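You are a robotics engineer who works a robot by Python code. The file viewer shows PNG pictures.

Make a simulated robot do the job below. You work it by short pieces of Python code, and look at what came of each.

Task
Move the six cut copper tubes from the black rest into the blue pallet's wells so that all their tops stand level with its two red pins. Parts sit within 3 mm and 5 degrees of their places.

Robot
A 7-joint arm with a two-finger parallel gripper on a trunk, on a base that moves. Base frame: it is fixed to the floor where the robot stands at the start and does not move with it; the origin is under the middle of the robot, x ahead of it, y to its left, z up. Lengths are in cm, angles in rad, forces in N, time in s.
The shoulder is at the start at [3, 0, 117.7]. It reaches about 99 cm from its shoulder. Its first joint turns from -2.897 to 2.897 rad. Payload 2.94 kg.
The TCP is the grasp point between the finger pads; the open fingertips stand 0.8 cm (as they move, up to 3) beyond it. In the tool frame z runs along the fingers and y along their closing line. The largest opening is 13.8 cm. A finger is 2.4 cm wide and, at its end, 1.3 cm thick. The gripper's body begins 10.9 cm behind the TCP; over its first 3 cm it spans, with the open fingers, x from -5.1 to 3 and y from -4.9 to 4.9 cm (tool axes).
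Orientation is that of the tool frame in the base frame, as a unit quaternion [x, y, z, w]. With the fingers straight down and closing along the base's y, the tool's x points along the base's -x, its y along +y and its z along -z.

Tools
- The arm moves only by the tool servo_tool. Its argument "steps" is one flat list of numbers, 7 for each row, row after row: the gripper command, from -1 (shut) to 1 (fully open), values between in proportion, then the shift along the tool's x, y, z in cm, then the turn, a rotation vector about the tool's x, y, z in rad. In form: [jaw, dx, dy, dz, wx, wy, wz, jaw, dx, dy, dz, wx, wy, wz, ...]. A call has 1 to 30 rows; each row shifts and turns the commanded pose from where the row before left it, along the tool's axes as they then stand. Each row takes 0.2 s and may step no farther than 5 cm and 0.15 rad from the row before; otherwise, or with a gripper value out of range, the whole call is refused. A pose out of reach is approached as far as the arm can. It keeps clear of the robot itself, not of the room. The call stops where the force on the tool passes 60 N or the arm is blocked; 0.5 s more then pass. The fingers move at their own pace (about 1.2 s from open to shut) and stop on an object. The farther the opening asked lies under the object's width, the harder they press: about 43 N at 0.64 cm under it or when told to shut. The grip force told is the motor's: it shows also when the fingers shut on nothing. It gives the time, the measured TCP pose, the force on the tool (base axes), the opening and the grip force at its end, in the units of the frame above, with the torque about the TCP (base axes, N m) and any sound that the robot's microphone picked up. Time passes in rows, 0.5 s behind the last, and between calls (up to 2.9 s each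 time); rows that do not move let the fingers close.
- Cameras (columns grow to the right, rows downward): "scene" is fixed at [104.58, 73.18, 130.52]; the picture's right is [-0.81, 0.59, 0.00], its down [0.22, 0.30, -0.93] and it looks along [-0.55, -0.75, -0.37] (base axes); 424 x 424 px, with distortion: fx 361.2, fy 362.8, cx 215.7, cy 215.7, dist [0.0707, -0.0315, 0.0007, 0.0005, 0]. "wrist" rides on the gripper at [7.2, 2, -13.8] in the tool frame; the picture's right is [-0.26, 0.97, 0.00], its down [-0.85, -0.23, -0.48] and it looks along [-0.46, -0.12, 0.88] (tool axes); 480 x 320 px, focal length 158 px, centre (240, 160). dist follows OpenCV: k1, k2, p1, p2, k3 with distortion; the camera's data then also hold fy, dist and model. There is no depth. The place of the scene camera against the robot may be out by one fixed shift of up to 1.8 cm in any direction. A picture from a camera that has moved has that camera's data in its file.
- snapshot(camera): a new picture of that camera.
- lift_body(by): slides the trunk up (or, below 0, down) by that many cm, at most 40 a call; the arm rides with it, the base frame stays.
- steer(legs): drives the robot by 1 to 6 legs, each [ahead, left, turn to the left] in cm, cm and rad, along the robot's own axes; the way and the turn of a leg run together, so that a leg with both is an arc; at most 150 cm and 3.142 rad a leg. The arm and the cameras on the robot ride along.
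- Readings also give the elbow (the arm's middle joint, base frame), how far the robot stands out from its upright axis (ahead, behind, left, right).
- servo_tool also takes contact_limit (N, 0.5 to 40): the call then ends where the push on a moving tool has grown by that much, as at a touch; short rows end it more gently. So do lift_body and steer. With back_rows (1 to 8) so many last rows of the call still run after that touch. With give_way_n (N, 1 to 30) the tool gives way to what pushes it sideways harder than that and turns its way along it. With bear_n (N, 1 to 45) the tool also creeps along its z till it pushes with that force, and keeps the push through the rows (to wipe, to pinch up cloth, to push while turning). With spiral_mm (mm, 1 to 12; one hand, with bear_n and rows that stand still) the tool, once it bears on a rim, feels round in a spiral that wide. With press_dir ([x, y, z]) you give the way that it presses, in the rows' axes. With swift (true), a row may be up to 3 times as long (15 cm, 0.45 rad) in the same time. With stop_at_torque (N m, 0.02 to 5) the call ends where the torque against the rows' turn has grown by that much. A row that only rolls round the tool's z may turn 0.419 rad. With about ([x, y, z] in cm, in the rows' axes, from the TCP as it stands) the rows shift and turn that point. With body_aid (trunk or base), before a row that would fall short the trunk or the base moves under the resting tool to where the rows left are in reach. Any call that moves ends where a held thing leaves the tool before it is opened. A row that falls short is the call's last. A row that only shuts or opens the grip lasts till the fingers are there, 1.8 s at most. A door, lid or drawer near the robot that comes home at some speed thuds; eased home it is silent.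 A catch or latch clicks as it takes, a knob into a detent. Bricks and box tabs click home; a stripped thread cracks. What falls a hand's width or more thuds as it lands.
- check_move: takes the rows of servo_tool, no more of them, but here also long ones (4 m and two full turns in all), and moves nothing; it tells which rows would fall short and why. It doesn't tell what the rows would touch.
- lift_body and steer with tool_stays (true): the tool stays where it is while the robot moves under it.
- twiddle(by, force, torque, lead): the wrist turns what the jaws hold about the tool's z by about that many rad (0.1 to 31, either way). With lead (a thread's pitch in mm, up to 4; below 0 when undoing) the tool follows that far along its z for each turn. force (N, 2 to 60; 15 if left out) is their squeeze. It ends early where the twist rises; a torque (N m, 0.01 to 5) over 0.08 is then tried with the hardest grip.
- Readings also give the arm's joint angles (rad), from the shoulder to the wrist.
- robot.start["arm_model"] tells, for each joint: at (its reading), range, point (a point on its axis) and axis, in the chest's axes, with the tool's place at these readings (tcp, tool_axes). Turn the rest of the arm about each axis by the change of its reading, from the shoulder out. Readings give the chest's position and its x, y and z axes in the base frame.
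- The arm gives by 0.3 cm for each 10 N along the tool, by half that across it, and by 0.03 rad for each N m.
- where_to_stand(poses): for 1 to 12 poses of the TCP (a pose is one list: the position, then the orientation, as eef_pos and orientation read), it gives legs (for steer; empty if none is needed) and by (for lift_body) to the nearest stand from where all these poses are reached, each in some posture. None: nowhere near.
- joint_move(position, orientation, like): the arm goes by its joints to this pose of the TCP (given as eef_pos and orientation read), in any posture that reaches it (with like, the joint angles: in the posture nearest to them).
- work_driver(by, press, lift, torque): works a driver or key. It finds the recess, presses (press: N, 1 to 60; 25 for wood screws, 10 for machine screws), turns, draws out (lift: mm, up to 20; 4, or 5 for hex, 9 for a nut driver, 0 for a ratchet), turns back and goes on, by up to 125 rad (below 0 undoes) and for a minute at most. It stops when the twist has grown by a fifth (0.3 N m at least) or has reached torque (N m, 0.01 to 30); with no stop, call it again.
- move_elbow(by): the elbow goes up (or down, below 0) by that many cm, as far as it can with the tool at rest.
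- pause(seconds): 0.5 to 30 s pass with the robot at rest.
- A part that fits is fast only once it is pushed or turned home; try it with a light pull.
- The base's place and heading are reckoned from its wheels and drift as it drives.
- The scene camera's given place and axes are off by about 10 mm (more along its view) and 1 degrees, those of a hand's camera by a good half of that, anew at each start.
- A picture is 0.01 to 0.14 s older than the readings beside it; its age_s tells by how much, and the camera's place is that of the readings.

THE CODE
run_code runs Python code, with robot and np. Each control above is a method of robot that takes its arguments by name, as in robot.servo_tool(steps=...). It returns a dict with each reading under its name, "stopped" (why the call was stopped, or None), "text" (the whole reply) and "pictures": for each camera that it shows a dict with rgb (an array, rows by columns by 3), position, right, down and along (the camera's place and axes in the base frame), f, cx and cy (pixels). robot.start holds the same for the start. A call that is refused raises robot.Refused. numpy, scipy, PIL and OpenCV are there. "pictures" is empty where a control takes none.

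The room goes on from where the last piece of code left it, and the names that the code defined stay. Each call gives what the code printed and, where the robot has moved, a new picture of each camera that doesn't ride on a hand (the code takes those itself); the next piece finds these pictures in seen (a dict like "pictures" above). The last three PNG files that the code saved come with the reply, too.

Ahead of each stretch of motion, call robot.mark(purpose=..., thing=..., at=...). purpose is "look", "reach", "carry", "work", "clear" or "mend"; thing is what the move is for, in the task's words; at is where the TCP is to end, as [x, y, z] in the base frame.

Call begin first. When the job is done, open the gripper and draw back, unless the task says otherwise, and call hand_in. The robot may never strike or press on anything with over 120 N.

Request:
begin()

```text
The code runs in /workdir/runs/start0.
time_s: 0.0
eef_pos: [29.04, 31.9, 113.81]
orientation: [0.0, 1.0, 0.0, 0.0]
force: [0.1, -0.1, -0.8]
moment: [-0.02, -0.01, -0.03]
gripper_width: 13.79
gripper_force: 0.0
joint angles: [-0.595, 0.141, 0.319, 1.881, -0.049, 1.127, 0.932]
elbow: [9.24, 5.66, 153.16]
trunk travel left (down, up): [-39.8, 5.6]
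robot x, y, heading: [-0.32, 0.2, -0.001]
stands out: [34.2, 28.3, 41.3, 28.3]
chest position: [0.03, -0.02, 117.84]
chest axes: [[1.0, 0.0, 0.0], [0.0, 1.0, 0.0], [0.0, 0.0, 1.0]]
at 0 s; pictures: scene
```

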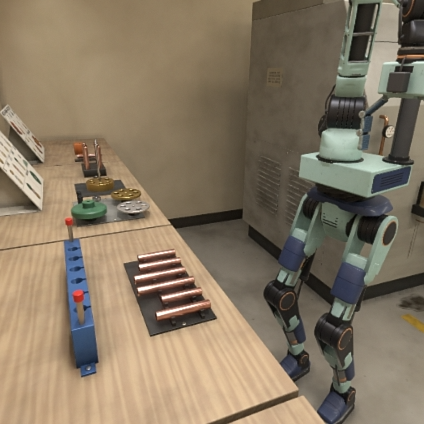

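```python
import numpy as np, cv2
from PIL import Image
print(robot.start.keys())
print(robot.start['text'])
print(robot.start['arm_model'])
s=robot.snapshot(camera='scene'); w=robot.snapshot(camera='wrist')
for k in (s,w):
    for n,p in k['pictures'].items():
        print(n,{a:b for a,b in p.items() if a!='rgb'})
S0=s['pictures']['scene']; W0=w['pictures']['wrist']
Image.fromarray(S0['rgb']).crop((30,190,250,400)).resize((1100,1050),Image.LANCZOS).save('s.png')
Image.fromarray(W0['rgb']).resize((1440,960),Image.LANCZOS).save('w.png')
```

```text
dict_keys(['stopped', 'text', 'time_s', 'eef_pos', 'orientation', 'force', 'moment', 'gripper_width', 'gripper_force', 'joint angles', 'elbow', 'trunk travel left (down, up)', 'robot x, y, heading', 'stands out', 'chest position', 'chest axes', 'pictures', 'arm_model'])
time_s: 0.0
eef_pos: [29.04, 31.9, 113.81]
orientation: [0.0, 1.0, 0.0, 0.0]
force: [0.1, -0.1, -0.8]
moment: [-0.02, -0.01, -0.03]
gripper_width: 13.79
gripper_force: 0.0
joint angles: [-0.595, 0.141, 0.319, 1.881, -0.049, 1.127, 0.932]
elbow: [9.24, 5.66, 153.16]
trunk travel left (down, up): [-39.8, 5.6]
robot x, y, heading: [-0.32, 0.2, -0.001]
stands out: [34.2, 28.3, 41.3, 28.3]
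chest position: [0.03, -0.02, 117.84]
chest axes: [[1.0, 0.0, 0.0], [0.0, 1.0, 0.0], [0.0, 0.0, 1.0]]
{'at': [-0.59603, 0.14067, 0.3187, 1.88094, -0.04869, 1.12748, 0.9327], 'range': [[-2.86234, 2.86234], [-1.46608, 2.05949], [-2.56563, 2.56563], [0.03491, 2.56563], [-2.86234, 2.86234], [-2.00713, 2.00713], [-3.00197, 3.00197]], 'point': [[3.0, 0.0, -14.0], [3.0, 0.0, 0.0], [4.25, 0.85, 10.69], [9.24, 5.52, 35.19], [16.27, 14.73, 33.47], [29.08, 32.0, 23.26], [29.08, 31.99, 16.26]], 'axis': [[0.0, 0.0, -1.0], [-0.5613, 0.8276, 0.0], [0.116, 0.0787, 0.9901], [-0.7898, 0.6118, 0.0439], [0.5382, 0.7255, -0.429], [-0.8032, 0.5957, -0.0001], [0.0001, -0.0001, -1.0]], 'slides': [False, False, False, False, False, False, False], 'tcp': [29.08, 31.99, -3.94], 'tool_axes': [[-1.0, 0.0, -0.0001], [0.0, 1.0, -0.0001], [0.0001, -0.0001, -1.0]]}
scene {'position': array([104.58,  73.18, 130.52]), 'right': array([-0.8093,  0.5874,  0.    ]), 'down': array([ 0.2152,  0.2965, -0.9304]), 'along': array([-0.5466, -0.753 , -0.3664]), 'f': 361.2, 'cx': 215.7, 'cy': 215.7, 'fy': 362.8, 'dist': array([ 0.0707, -0.0315,  0.0007,  0.0005,  0.    ]), 'model': 'radial', 'age_s': 0.025}
wrist {'position': array([ 21.83,  33.91, 127.61]), 'right': array([0.264 , 0.9646, 0.    ]), 'down': array([ 0.8478, -0.232 ,  0.4767]), 'along': array([ 0.4599, -0.1258, -0.879 ]), 'f': 158.3, 'cx': 240.0, 'cy': 160.0, 'age_s': 0.039}
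at 0 s; pictures: s.png, w.png
```

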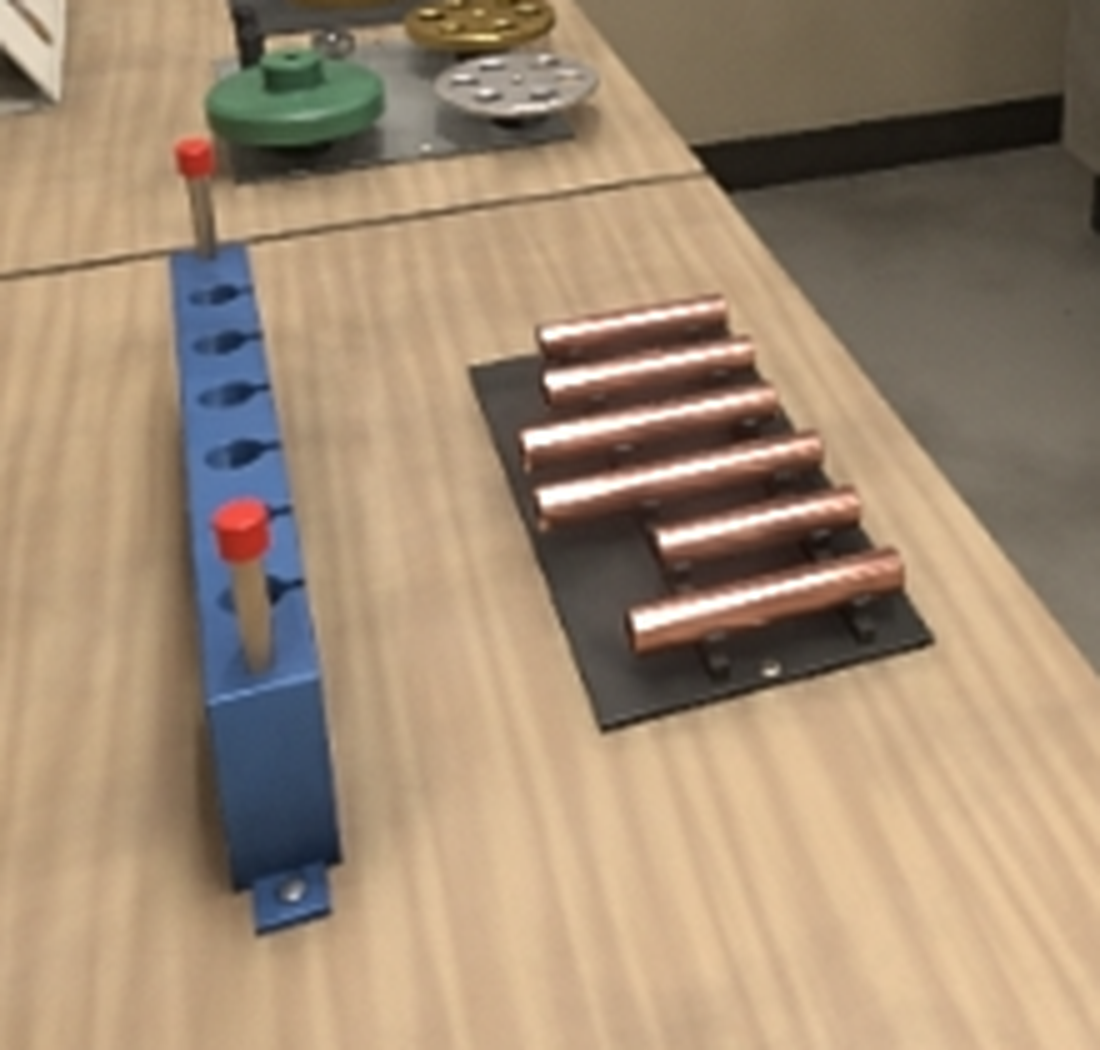

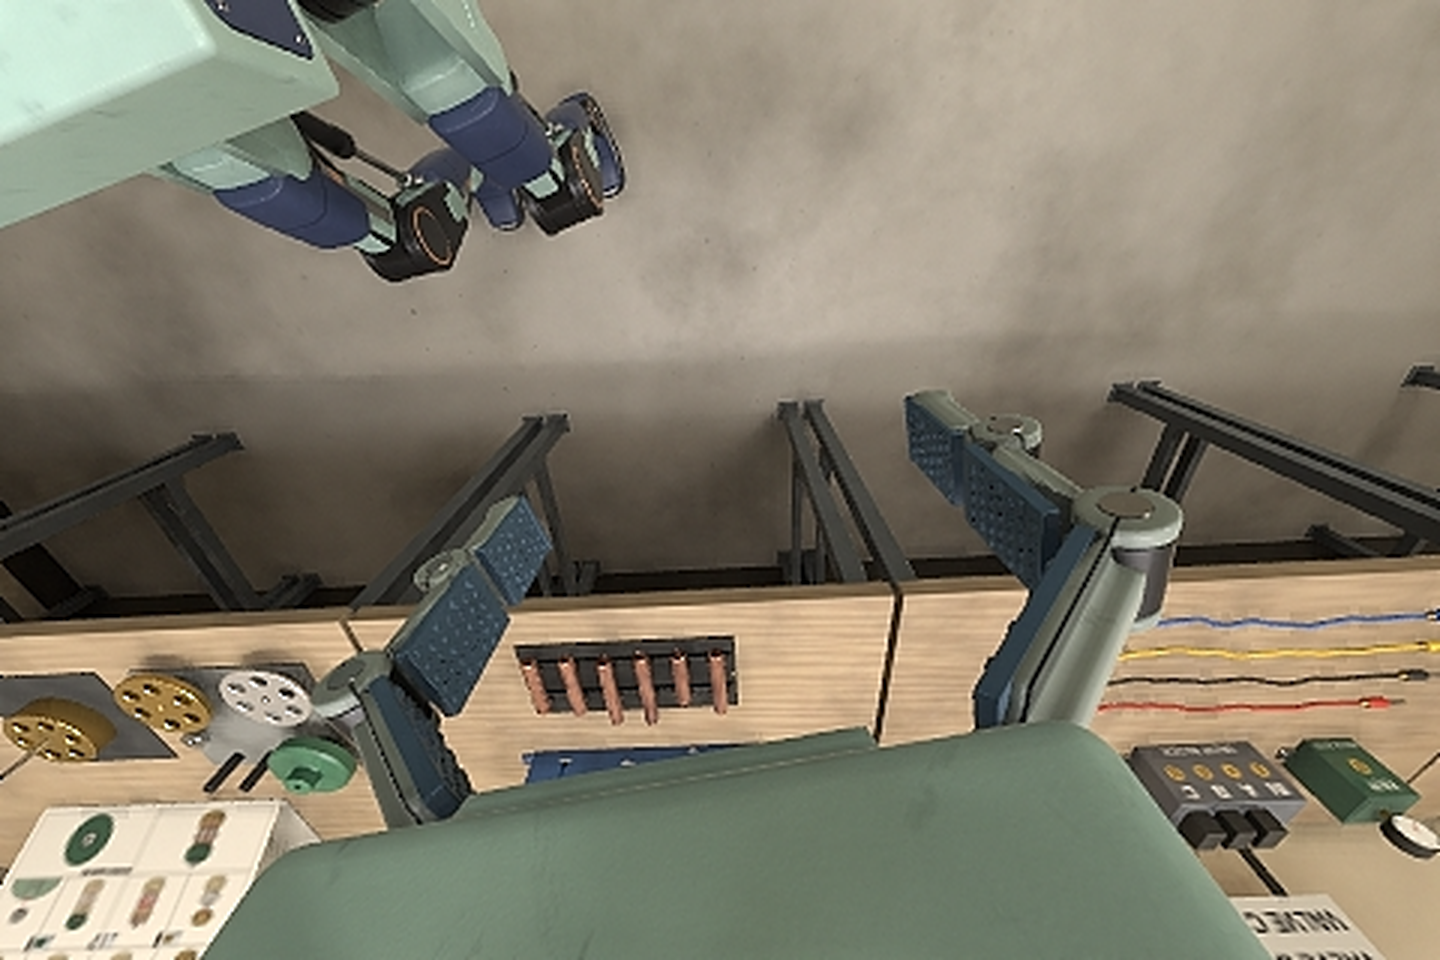

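```python
from scipy.spatial.transform import Rotation as Rot
def ray(p,u,v):
    if 'dist' in p and p.get('dist') is not None:
        K=np.array([[p['f'],0,p['cx']],[0,p['fy'],p['cy']],[0,0,1]])
        x,y=cv2.undistortPoints(np.array([[[u,v]]],float),K,np.array(p['dist']))[0,0]
    else:
        x,y=(u-p['cx'])/p['f'],(v-p['cy'])/p['f']
    d=x*np.array(p['right'])+y*np.array(p['down'])+np.array(p['along'])
    return np.array(p['position'],float),d/np.linalg.norm(d)
def proj(p,X):
    X=np.atleast_2d(X)-p['position']
    c=np.stack([X@p['right'],X@p['down'],X@p['along']],1)
    if 'dist' in p:
        K=np.array([[p['f'],0,p['cx']],[0,p['fy'],p['cy']],[0,0,1]])
        return cv2.projectPoints(c,np.zeros(3),np.zeros(3),K,np.array(p['dist']))[0][:,0]
    return np.stack([c[:,0]/c[:,2]*p['f']+p['cx'],c[:,1]/c[:,2]*p['f']+p['cy']],1)
def tri(*rs):
    A=np.zeros((3,3));b=np.zeros(3)
    for o,d in rs:
        M=np.eye(3)-np.outer(d,d);A+=M;b+=M@o
    X=np.linalg.solve(A,b)
    return X,[float(np.linalg.norm(np.cross(X-o,d))) for o,d in rs]
def onz(r,z):
    o,d=r;return o+d*(z-o[2])/d[2]
def crop(p,box,sc,name):
    im=p['rgb'] if isinstance(p,dict) else p
    Image.fromarray(im).crop(box).resize((int((box[2]-box[0])*sc),int((box[3]-box[1])*sc)),Image.BICUBIC).save(name)
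np.set_printoptions(precision=2,suppress=True)
for a,b in [((150.6,335.6),(246,234.3)),((216.6,318),(244.7,212)),((299,392),(299.5,198)),((171,225),(114.5,207.5))]:
    print(tri(ray(S0,*a),ray(W0,*b)))
crop(W0,(160,200,260,270),12,'w.png')
crop(S0,(50,205,120,385),6,'s.png')
```

```text
(array([81.18, 20.09, 83.18]), [0.4262744728964416, 0.42627447289643705])
(array([67.81, 23.09, 83.27]), [0.19963585709318216, 0.19963585709317627])
(array([67.16, 44.65, 82.18]), [0.02206313948072096, 0.022063139480725132])
(array([ 52.14, -23.74,  83.88]), [0.3780302803727164, 0.37803028037270625])
at 0 s; pictures: w.png, s.png
```

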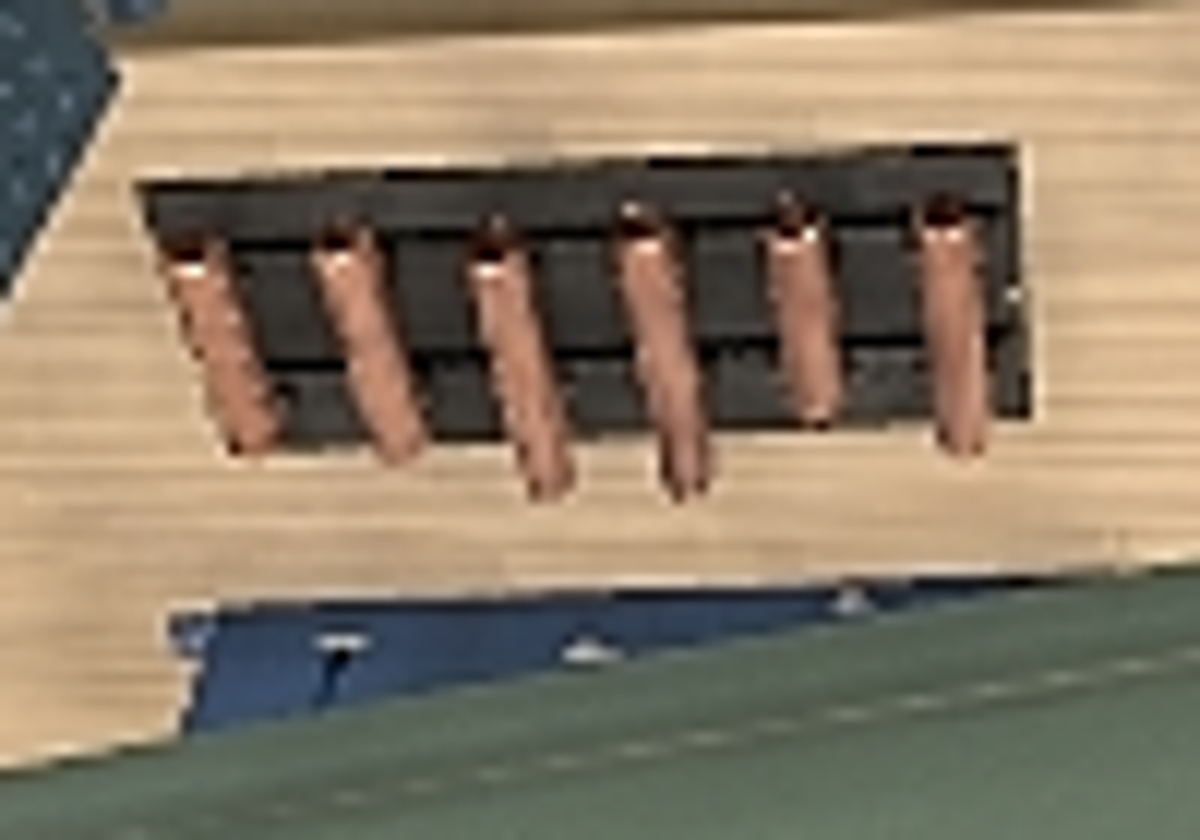

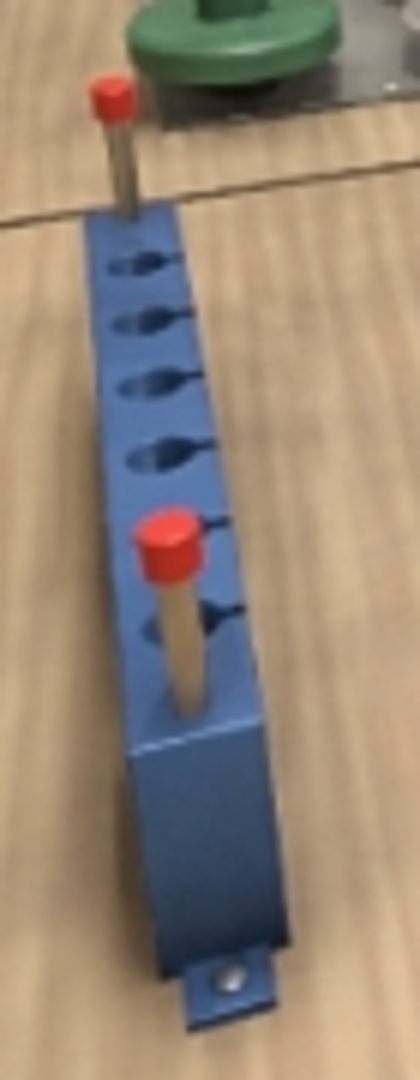

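```python
zt=83
a=onz(ray(S0,76.7,368.3),zt);b=onz(ray(S0,98.5,362.5),zt);print(a,b,np.linalg.norm(a-b))
def height(r,xy):
    o,d=r;t=np.dot(xy[:2]-o[:2],d[:2])/np.dot(d[:2],d[:2]);return o+t*d
print(height(ray(S0,71.7,330.8),a),height(ray(S0,93.7,324.3),b))
zp=height(ray(S0,71.7,330.8),a)[2]
f=lambda u,v:(50+u/6,205+v/6)
for q in [(84,212),(175,202),(127,215),(138,264),(143,321),(152,383),(162,455),(180,622),(189,712)]:
    print(q,onz(ray(S0,*f(*q)),zp))
print(height(ray(S0,*f(169,527)),onz(ray(S0,*f(189,708)),zp)),height(ray(S0,*f(113,83)),onz(ray(S0,*f(127,215)),zp)))
g=lambda u,v:(30+u/5,190+v/5)
h=lambda u,v:(160+u/12,200+v/12)
for (s1,s2,w1,w2) in [((541,342),(724,309),(255,445),(187,250)),((547,388),(752,352),(402,452),(340,238)),((524,450),(774,400),(550,487),(492,245)),((538,508),(821,447),(688,485),(643,220)),((657,546),(857,505),(818,413),(793,218)),((633,630),(902,568),(962,445),(943,210))]:
    A,e1=tri(ray(S0,*g(*s1)),ray(W0,*h(*w1)));B,e2=tri(ray(S0,*g(*s2)),ray(W0,*h(*w2)))
    A2=onz(ray(S0,*g(*s1)),86);B2=onz(ray(S0,*g(*s2)),86)
    print(A,B,round(np.linalg.norm(A-B),2),np.round([e1[0],e2[0]],2),A2,B2,round(np.linalg.norm(A2-B2),2))
```

```text
[94.94 19.17 83.  ] [91.51 20.11 83.  ] 3.5546437234301975
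[94.78 19.2  90.73] [91.46 20.13 91.02]
(84, 212) [ 86.39 -17.5   90.73]
(175, 202) [ 83.03 -16.25  90.73]
(127, 215) [ 85.04 -16.13  90.73]
(138, 264) [ 86.   -11.18  90.73]
(143, 321) [87.25 -6.14 90.73]
(152, 383) [88.36 -1.14 90.73]
(162, 455) [89.53  4.04 90.73]
(180, 622) [91.89 13.93 90.73]
(189, 712) [92.95 18.33 90.73]
[92.71 18.19 96.64] [ 84.78 -16.07  96.68]
[72.12 -4.97 86.03] [62.68 -2.79 86.04] 9.69 [0.41 0.32] [71.95 -5.84 86.  ] [62.49 -3.47 86.  ] 9.75
[73.87 -0.37 86.02] [63.71  1.89 85.82] 10.41 [0.47 0.36] [73.73 -1.28 86.  ] [63.73  1.53 86.  ] 10.38
[77.02  3.85 85.88] [65.24  6.47 85.77] 12.07 [0.37 0.28] [77.01  3.37 86.  ] [65.34  6.32 86.  ] 12.04
[78.4   8.4  85.72] [65.61 11.35 85.66] 13.12 [0.38 0.34] [78.5   8.16 86.  ] [65.82 11.28 86.  ] 13.06
[75.62 14.06 85.87] [66.79 16.   85.54] 9.05 [0.29 0.24] [75.66 13.78 86.  ] [67.13 16.23 86.  ] 8.88
[78.88 18.2  85.6 ] [67.74 20.7  85.41] 11.42 [0.29 0.15] [79.09 18.25 86.  ] [68.2  21.18 86.  ] 11.28
at 0 s; pictures: none, as the robot has not moved
```

```python
th=-0.227
N=np.array([np.cos(th),np.sin(th),0]);T=np.array([-np.sin(th),np.cos(th),0]);Z=np.array([0,0,1.])
def ori(pitch,yaw=None):
    # pitch: deg of tool z from straight down towards +n
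    y=th if yaw is None else yaw
    return Rot.from_euler('z',y)*Rot.from_euler('y',-np.radians(pitch))*Rot.from_quat([0,1,0,0])
def P(n,t,z): return n*N+t*T+z*Z
poses=[list(P(72,25.6,86))+list(ori(-25).as_quat()),list(P(69,11,86))+list(ori(-25).as_quat()),list(P(70.5,35.3,86))+list(ori(-25).as_quat()),list(P(86.4,8,94))+list(ori(65).as_quat()),list(P(86.4,34,103))+list(ori(65).as_quat())]
print(ori(65).as_matrix())
r=robot.where_to_stand(poses=[[float(x) for x in p] for p in poses]);print(r['text'])
for q in [(800,410),(545,422)]:
    X=onz(ray(W0,q[0]/3,q[1]/3),0);print(X@N,X@T)
crop(S0,(250,0,424,424),3,'s.png')
```

```text
[[-0.41  0.23  0.88]
 [ 0.1   0.97 -0.2 ]
 [-0.91  0.   -0.42]]
legs: [[30.0, 7.5, 0.0]]
by: 0.0
61.18898845894939 58.71698679508885
61.887219477556734 -14.19470158370919
at 0 s; pictures: scene, s.png
```

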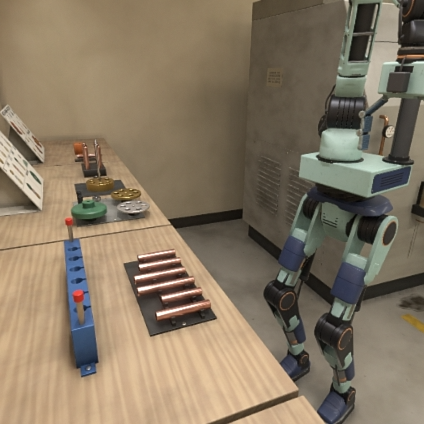

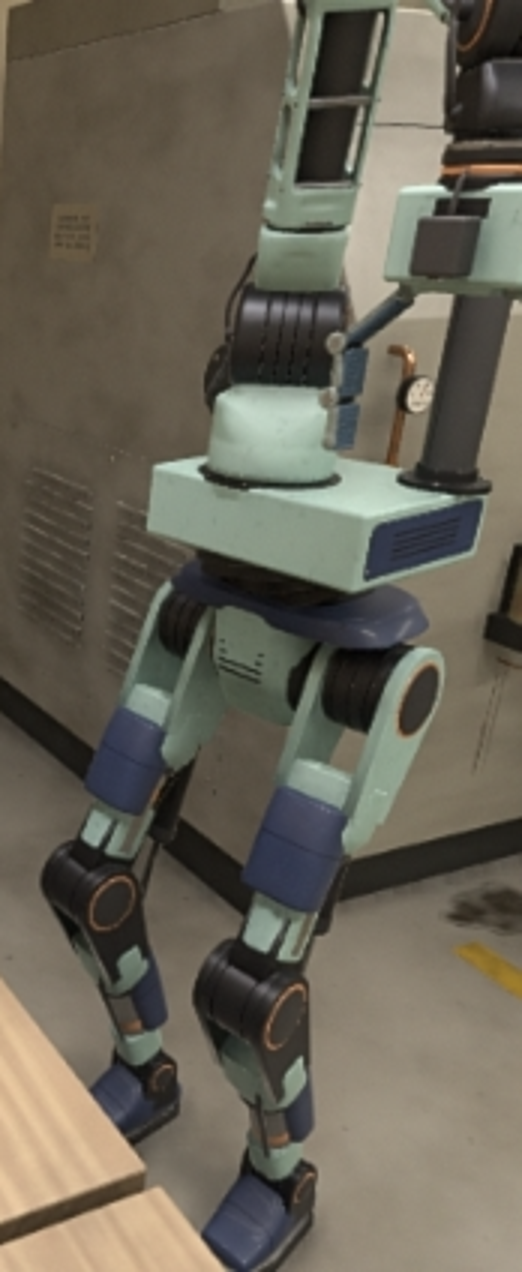

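```python
goal=P(23,21,0)[:2]-np.array([-0.32,0.2])
c,s_=np.cos(-th/2),np.sin(-th/2)
leg=np.array([[c,-s_],[s_,c]])@goal/np.sinc(th/2/np.pi)
endtcp=P(23+29.3,21+31.7,113.8)
robot.mark(purpose='reach',thing='longest copper tube on the black rest',at=[float(x) for x in endtcp])
r=robot.steer(legs=[[float(leg[0]),float(leg[1]),th]]);print(r['text'])
last=r
pics=[]
def snap(tag):
    w=robot.snapshot(camera='wrist');p=dict(w['pictures']['wrist']);p['tag']=tag
    p['tcp']=np.array(w.get('eef_pos',last['eef_pos']));p['q']=np.array(w.get('orientation',last['orientation']))
    pics.append(p);return p,w
p,w=snap('stand');print(w['text'])
crop(p,(0,0,480,320),3,'w.png')
```

```text
time_s: 2.3
eef_pos: [63.03, 39.67, 113.94]
orientation: [0.112, 0.994, -0.001, -0.001]
force: [-0.8, 0.3, 0.2]
moment: [0.02, -0.01, 0.0]
gripper_width: 13.79
gripper_force: 0.1
joint angles: [-0.595, 0.141, 0.319, 1.881, -0.049, 1.127, 0.932]
elbow: [37.73, 18.46, 152.92]
trunk travel left (down, up): [-39.8, 5.6]
robot x, y, heading: [27.54, 14.93, -0.223]
stands out: [34.2, 28.3, 41.3, 28.3]
chest position: [27.48, 14.95, 117.7]
chest axes: [[0.9752, -0.2212, 0.0002], [0.2212, 0.9752, 0.0002], [-0.0003, -0.0001, 1.0]]
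taken
at 2 s; pictures: scene, w.png
```

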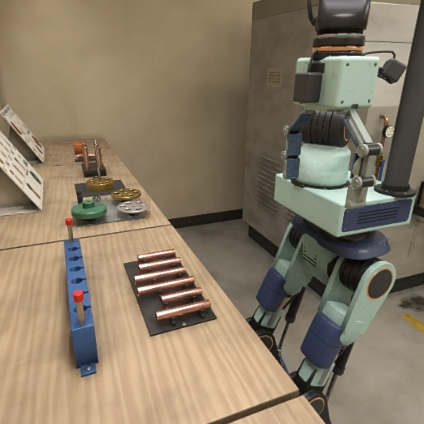

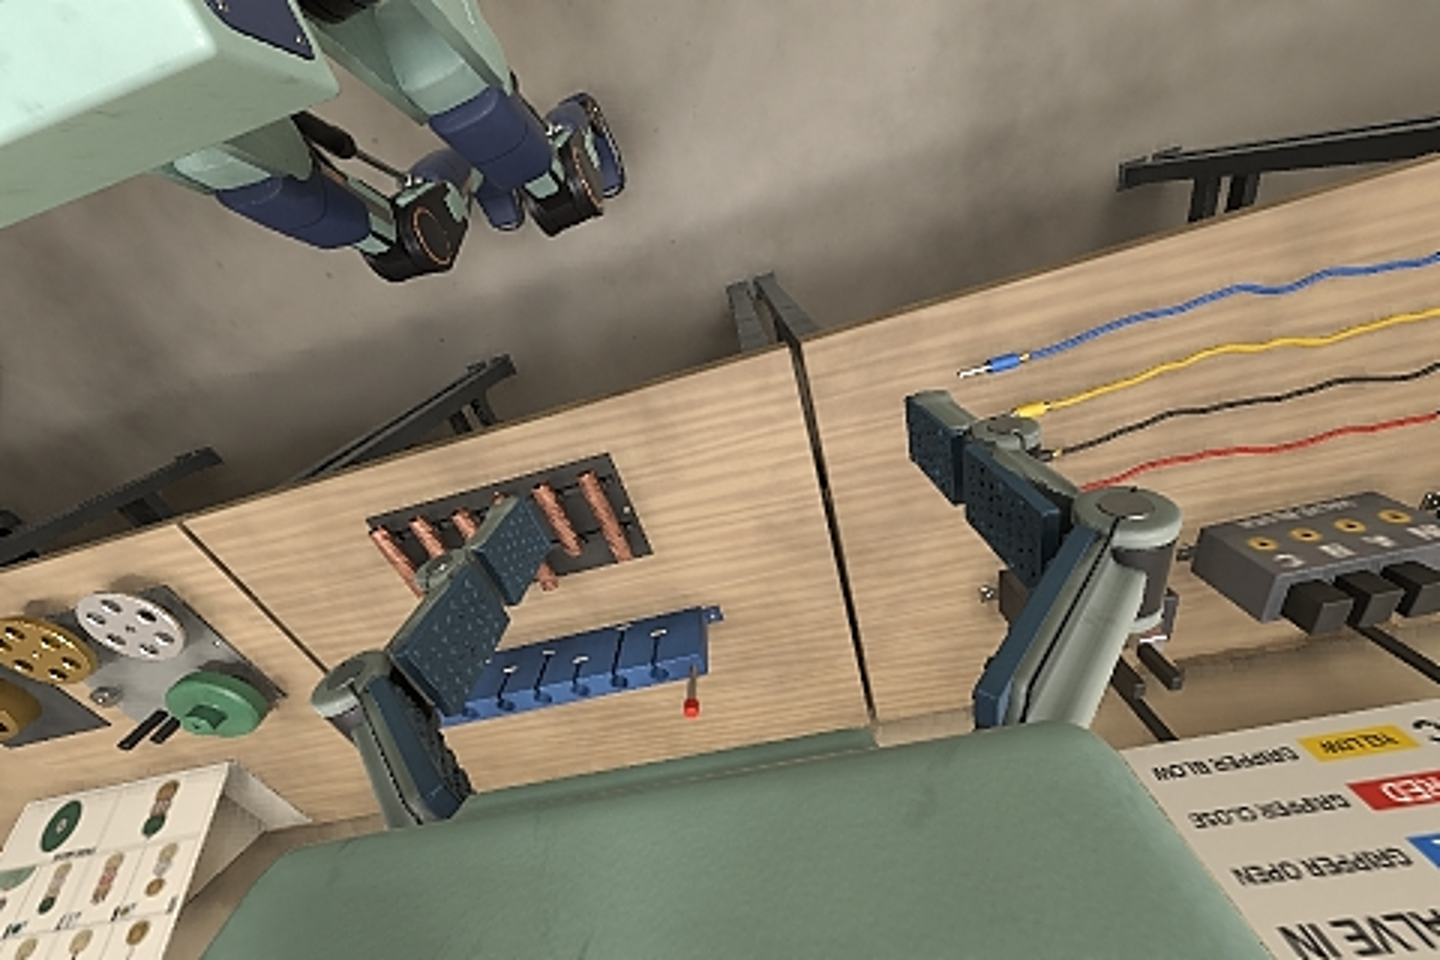

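```python
from scipy.spatial.transform import Slerp
from scipy.interpolate import CubicSpline, PchipInterpolator
R0=Rot.from_quat(robot.start['orientation']).as_matrix()
camR=R0.T@np.stack([W0['right'],W0['down'],W0['along']],1); camP=R0.T@(W0['position']-np.array(robot.start['eef_pos']))
print(camR,camP)
def vcam(pos,R):
    M=R.as_matrix()@camR
    return dict(position=pos+R.apply(camP),right=M[:,0],down=M[:,1],along=M[:,2],f=158.3,cx=240,cy=160)
def ntz(X): X=np.array(X);return np.stack([X@N,X@T,X@Z],-1)
def jaw(w): return float(np.clip(w/13.8*2-1,-1,1))
def cur(): return np.array(last['eef_pos'],float),Rot.from_quat(last['orientation'])
def rows_from(seq,start=None):
    p,R=cur() if start is None else start
    out=[]
    for (p2,R2,j) in seq:
        out+= [float(j)]+[float(x) for x in R.inv().apply(p2-p)]+[float(x) for x in (R.inv()*R2).as_rotvec()]
        p,R=p2,R2
    return out
def line(p2,R2,j,step=3.5,ang=0.12,start=None,j0=None,n=None):
    p,R=cur() if start is None else start
    rv=(R.inv()*R2).as_rotvec()
    if n is None: n=max(1,int(np.ceil(max(np.linalg.norm(p2-p)/step,np.linalg.norm(rv)/ang))))
    seq=[]
    for i in range(1,n+1):
        u=i/n;s=0.6*u+0.4*(3*u*u-2*u**3)
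        seq.append((p+s*(p2-p),R*Rot.from_rotvec(s*rv),j if j0 is None else j0+(j-j0)*u))
    return seq
def go(seq,**kw):
    global last
    r=robot.servo_tool(steps=rows_from(seq),**kw);last=r
    p,R=cur()
    print('t',r['time_s'],'stop',r['stopped'],'ntz',ntz(p),'err',ntz(p-seq[-1][0]),'rot',np.degrees((seq[-1][1].inv()*R).as_rotvec()),'F',ntz(r['force']),'M',r['moment'],'w',r['gripper_width'],r['gripper_force'],'q',r['joint angles'],'chest',r['chest position'])
    extra=[l for l in r['text'].split('\n') if l.split(':')[0] not in robot.start]
    if extra: print(extra)
    return r
for c in [(62,27,101,0),(63,25,99,0),(64,30,101,-3)]:
    v=vcam(P(*c[:3]),ori(c[3]))
    print(c,(proj(v,[P(86.4,3,96.7),P(86.4,8,91),P(86.4,34,91),P(86.4,38.5,96.7),P(84.6,8,83),P(71,11,86),P(73,35,86),P(62,11,86)])*3).round().tolist())
```

```text
[[-0.26 -0.85 -0.46]
 [ 0.96 -0.23 -0.13]
 [ 0.   -0.48  0.88]] [  7.21   2.01 -13.8 ]
(62, 27, 101, 0) [[484.0, 821.0], [571.0, 733.0], [899.0, 675.0], [1004.0, 739.0], [587.0, 641.0], [543.0, 537.0], [873.0, 485.0], [482.0, 427.0]]
(63, 25, 99, 0) [[491.0, 842.0], [583.0, 746.0], [938.0, 685.0], [1060.0, 757.0], [598.0, 646.0], [553.0, 536.0], [911.0, 479.0], [489.0, 417.0]]
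(64, 30, 101, -3) [[424.0, 833.0], [523.0, 743.0], [860.0, 683.0], [962.0, 748.0], [549.0, 648.0], [496.0, 536.0], [828.0, 483.0], [432.0, 421.0]]
at 2 s; pictures: none, as the robot has not moved
```

```python
tgt=P(61,29,100)
robot.mark(purpose='reach',thing='longest copper tube on the black rest',at=tgt.tolist())
r=go(line(tgt,ori(0),1.0,step=3.8))
p,w=snap('mid')
crop(p,(0,0,480,320),3,'w.png')
crop(p,(140,100,340,280),7,'w2.png')
```

```text
t 4.4 stop None ntz [61.05 29.14 99.87] err [ 0.05  0.14 -0.13] rot [-0.1   0.13 -0.26] F [-1.32 -0.51  0.  ] M [-0.05, -0.02, -0.01] w 13.79 0.0 q [-0.178, 0.215, 0.054, 2.251, -0.014, 0.677, 0.241] chest [27.63, 15.03, 117.66]
["joints allow a turn about the tool's z of: [3.84, -4.189]"]
at 4 s; pictures: scene, w.png, w2.png
```

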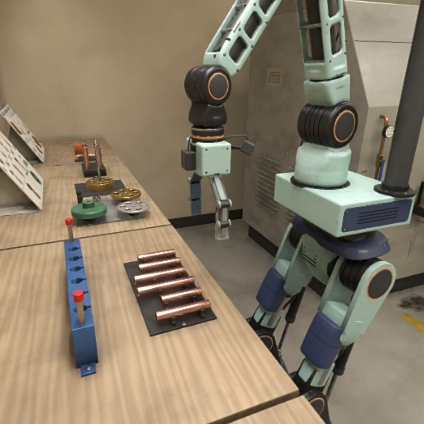

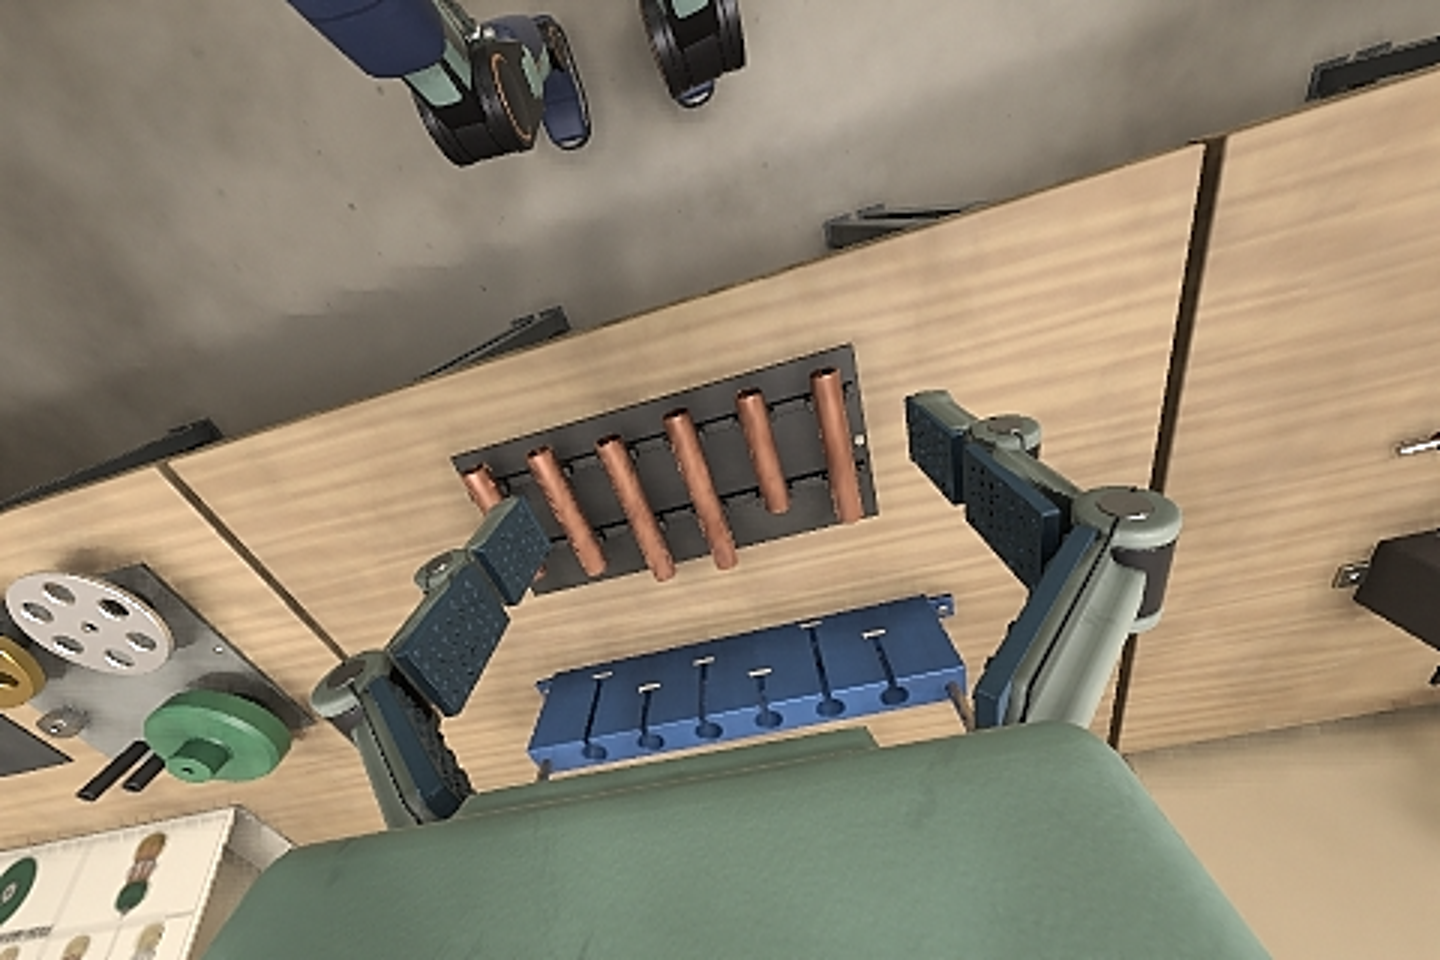

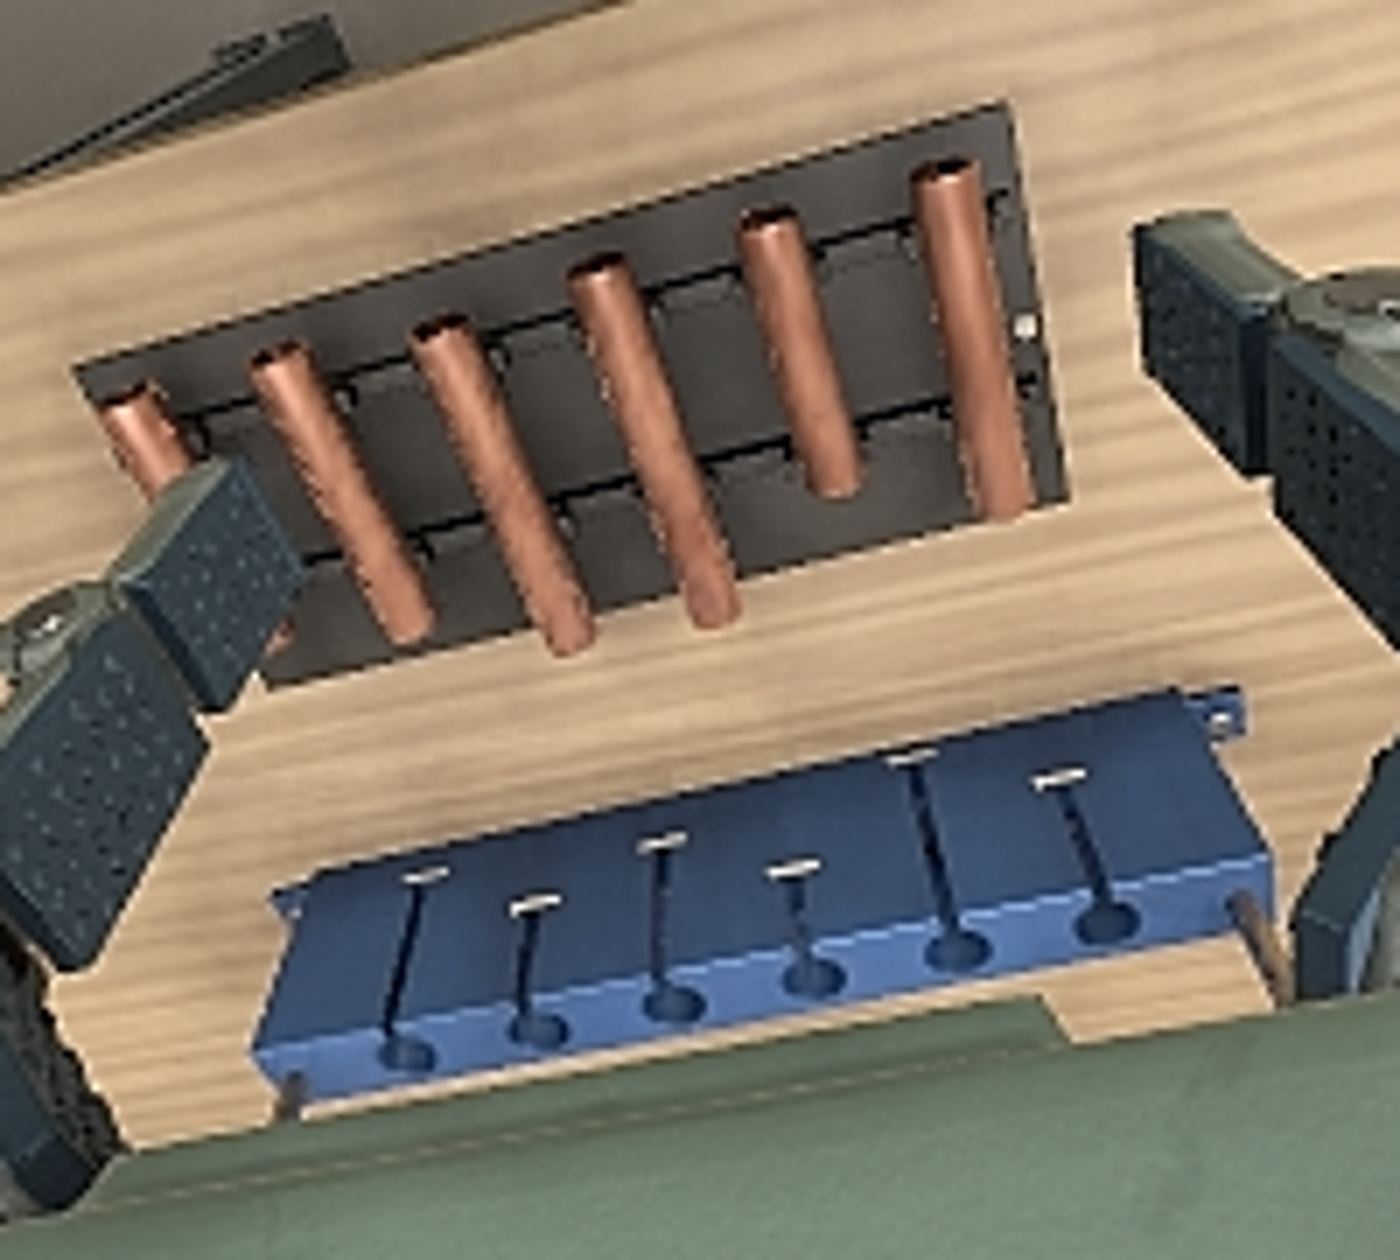

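```python
crop(pics[0],(110,140,250,250),10,'w.png')
def avgscene(n=6):
    ims=[robot.snapshot(camera='scene')['pictures']['scene'] for i in range(n)]
    p=dict(ims[0]);p['rgb']=np.mean([i['rgb'] for i in ims],0).round().astype(np.uint8);return p
S1=avgscene()
crop(S1,(160,120,280,250),8,'s.png')
crop(pics[1],(170,190,330,265),10,'w2.png')
```

```text
at 4 s; pictures: w.png, s.png, w2.png
```

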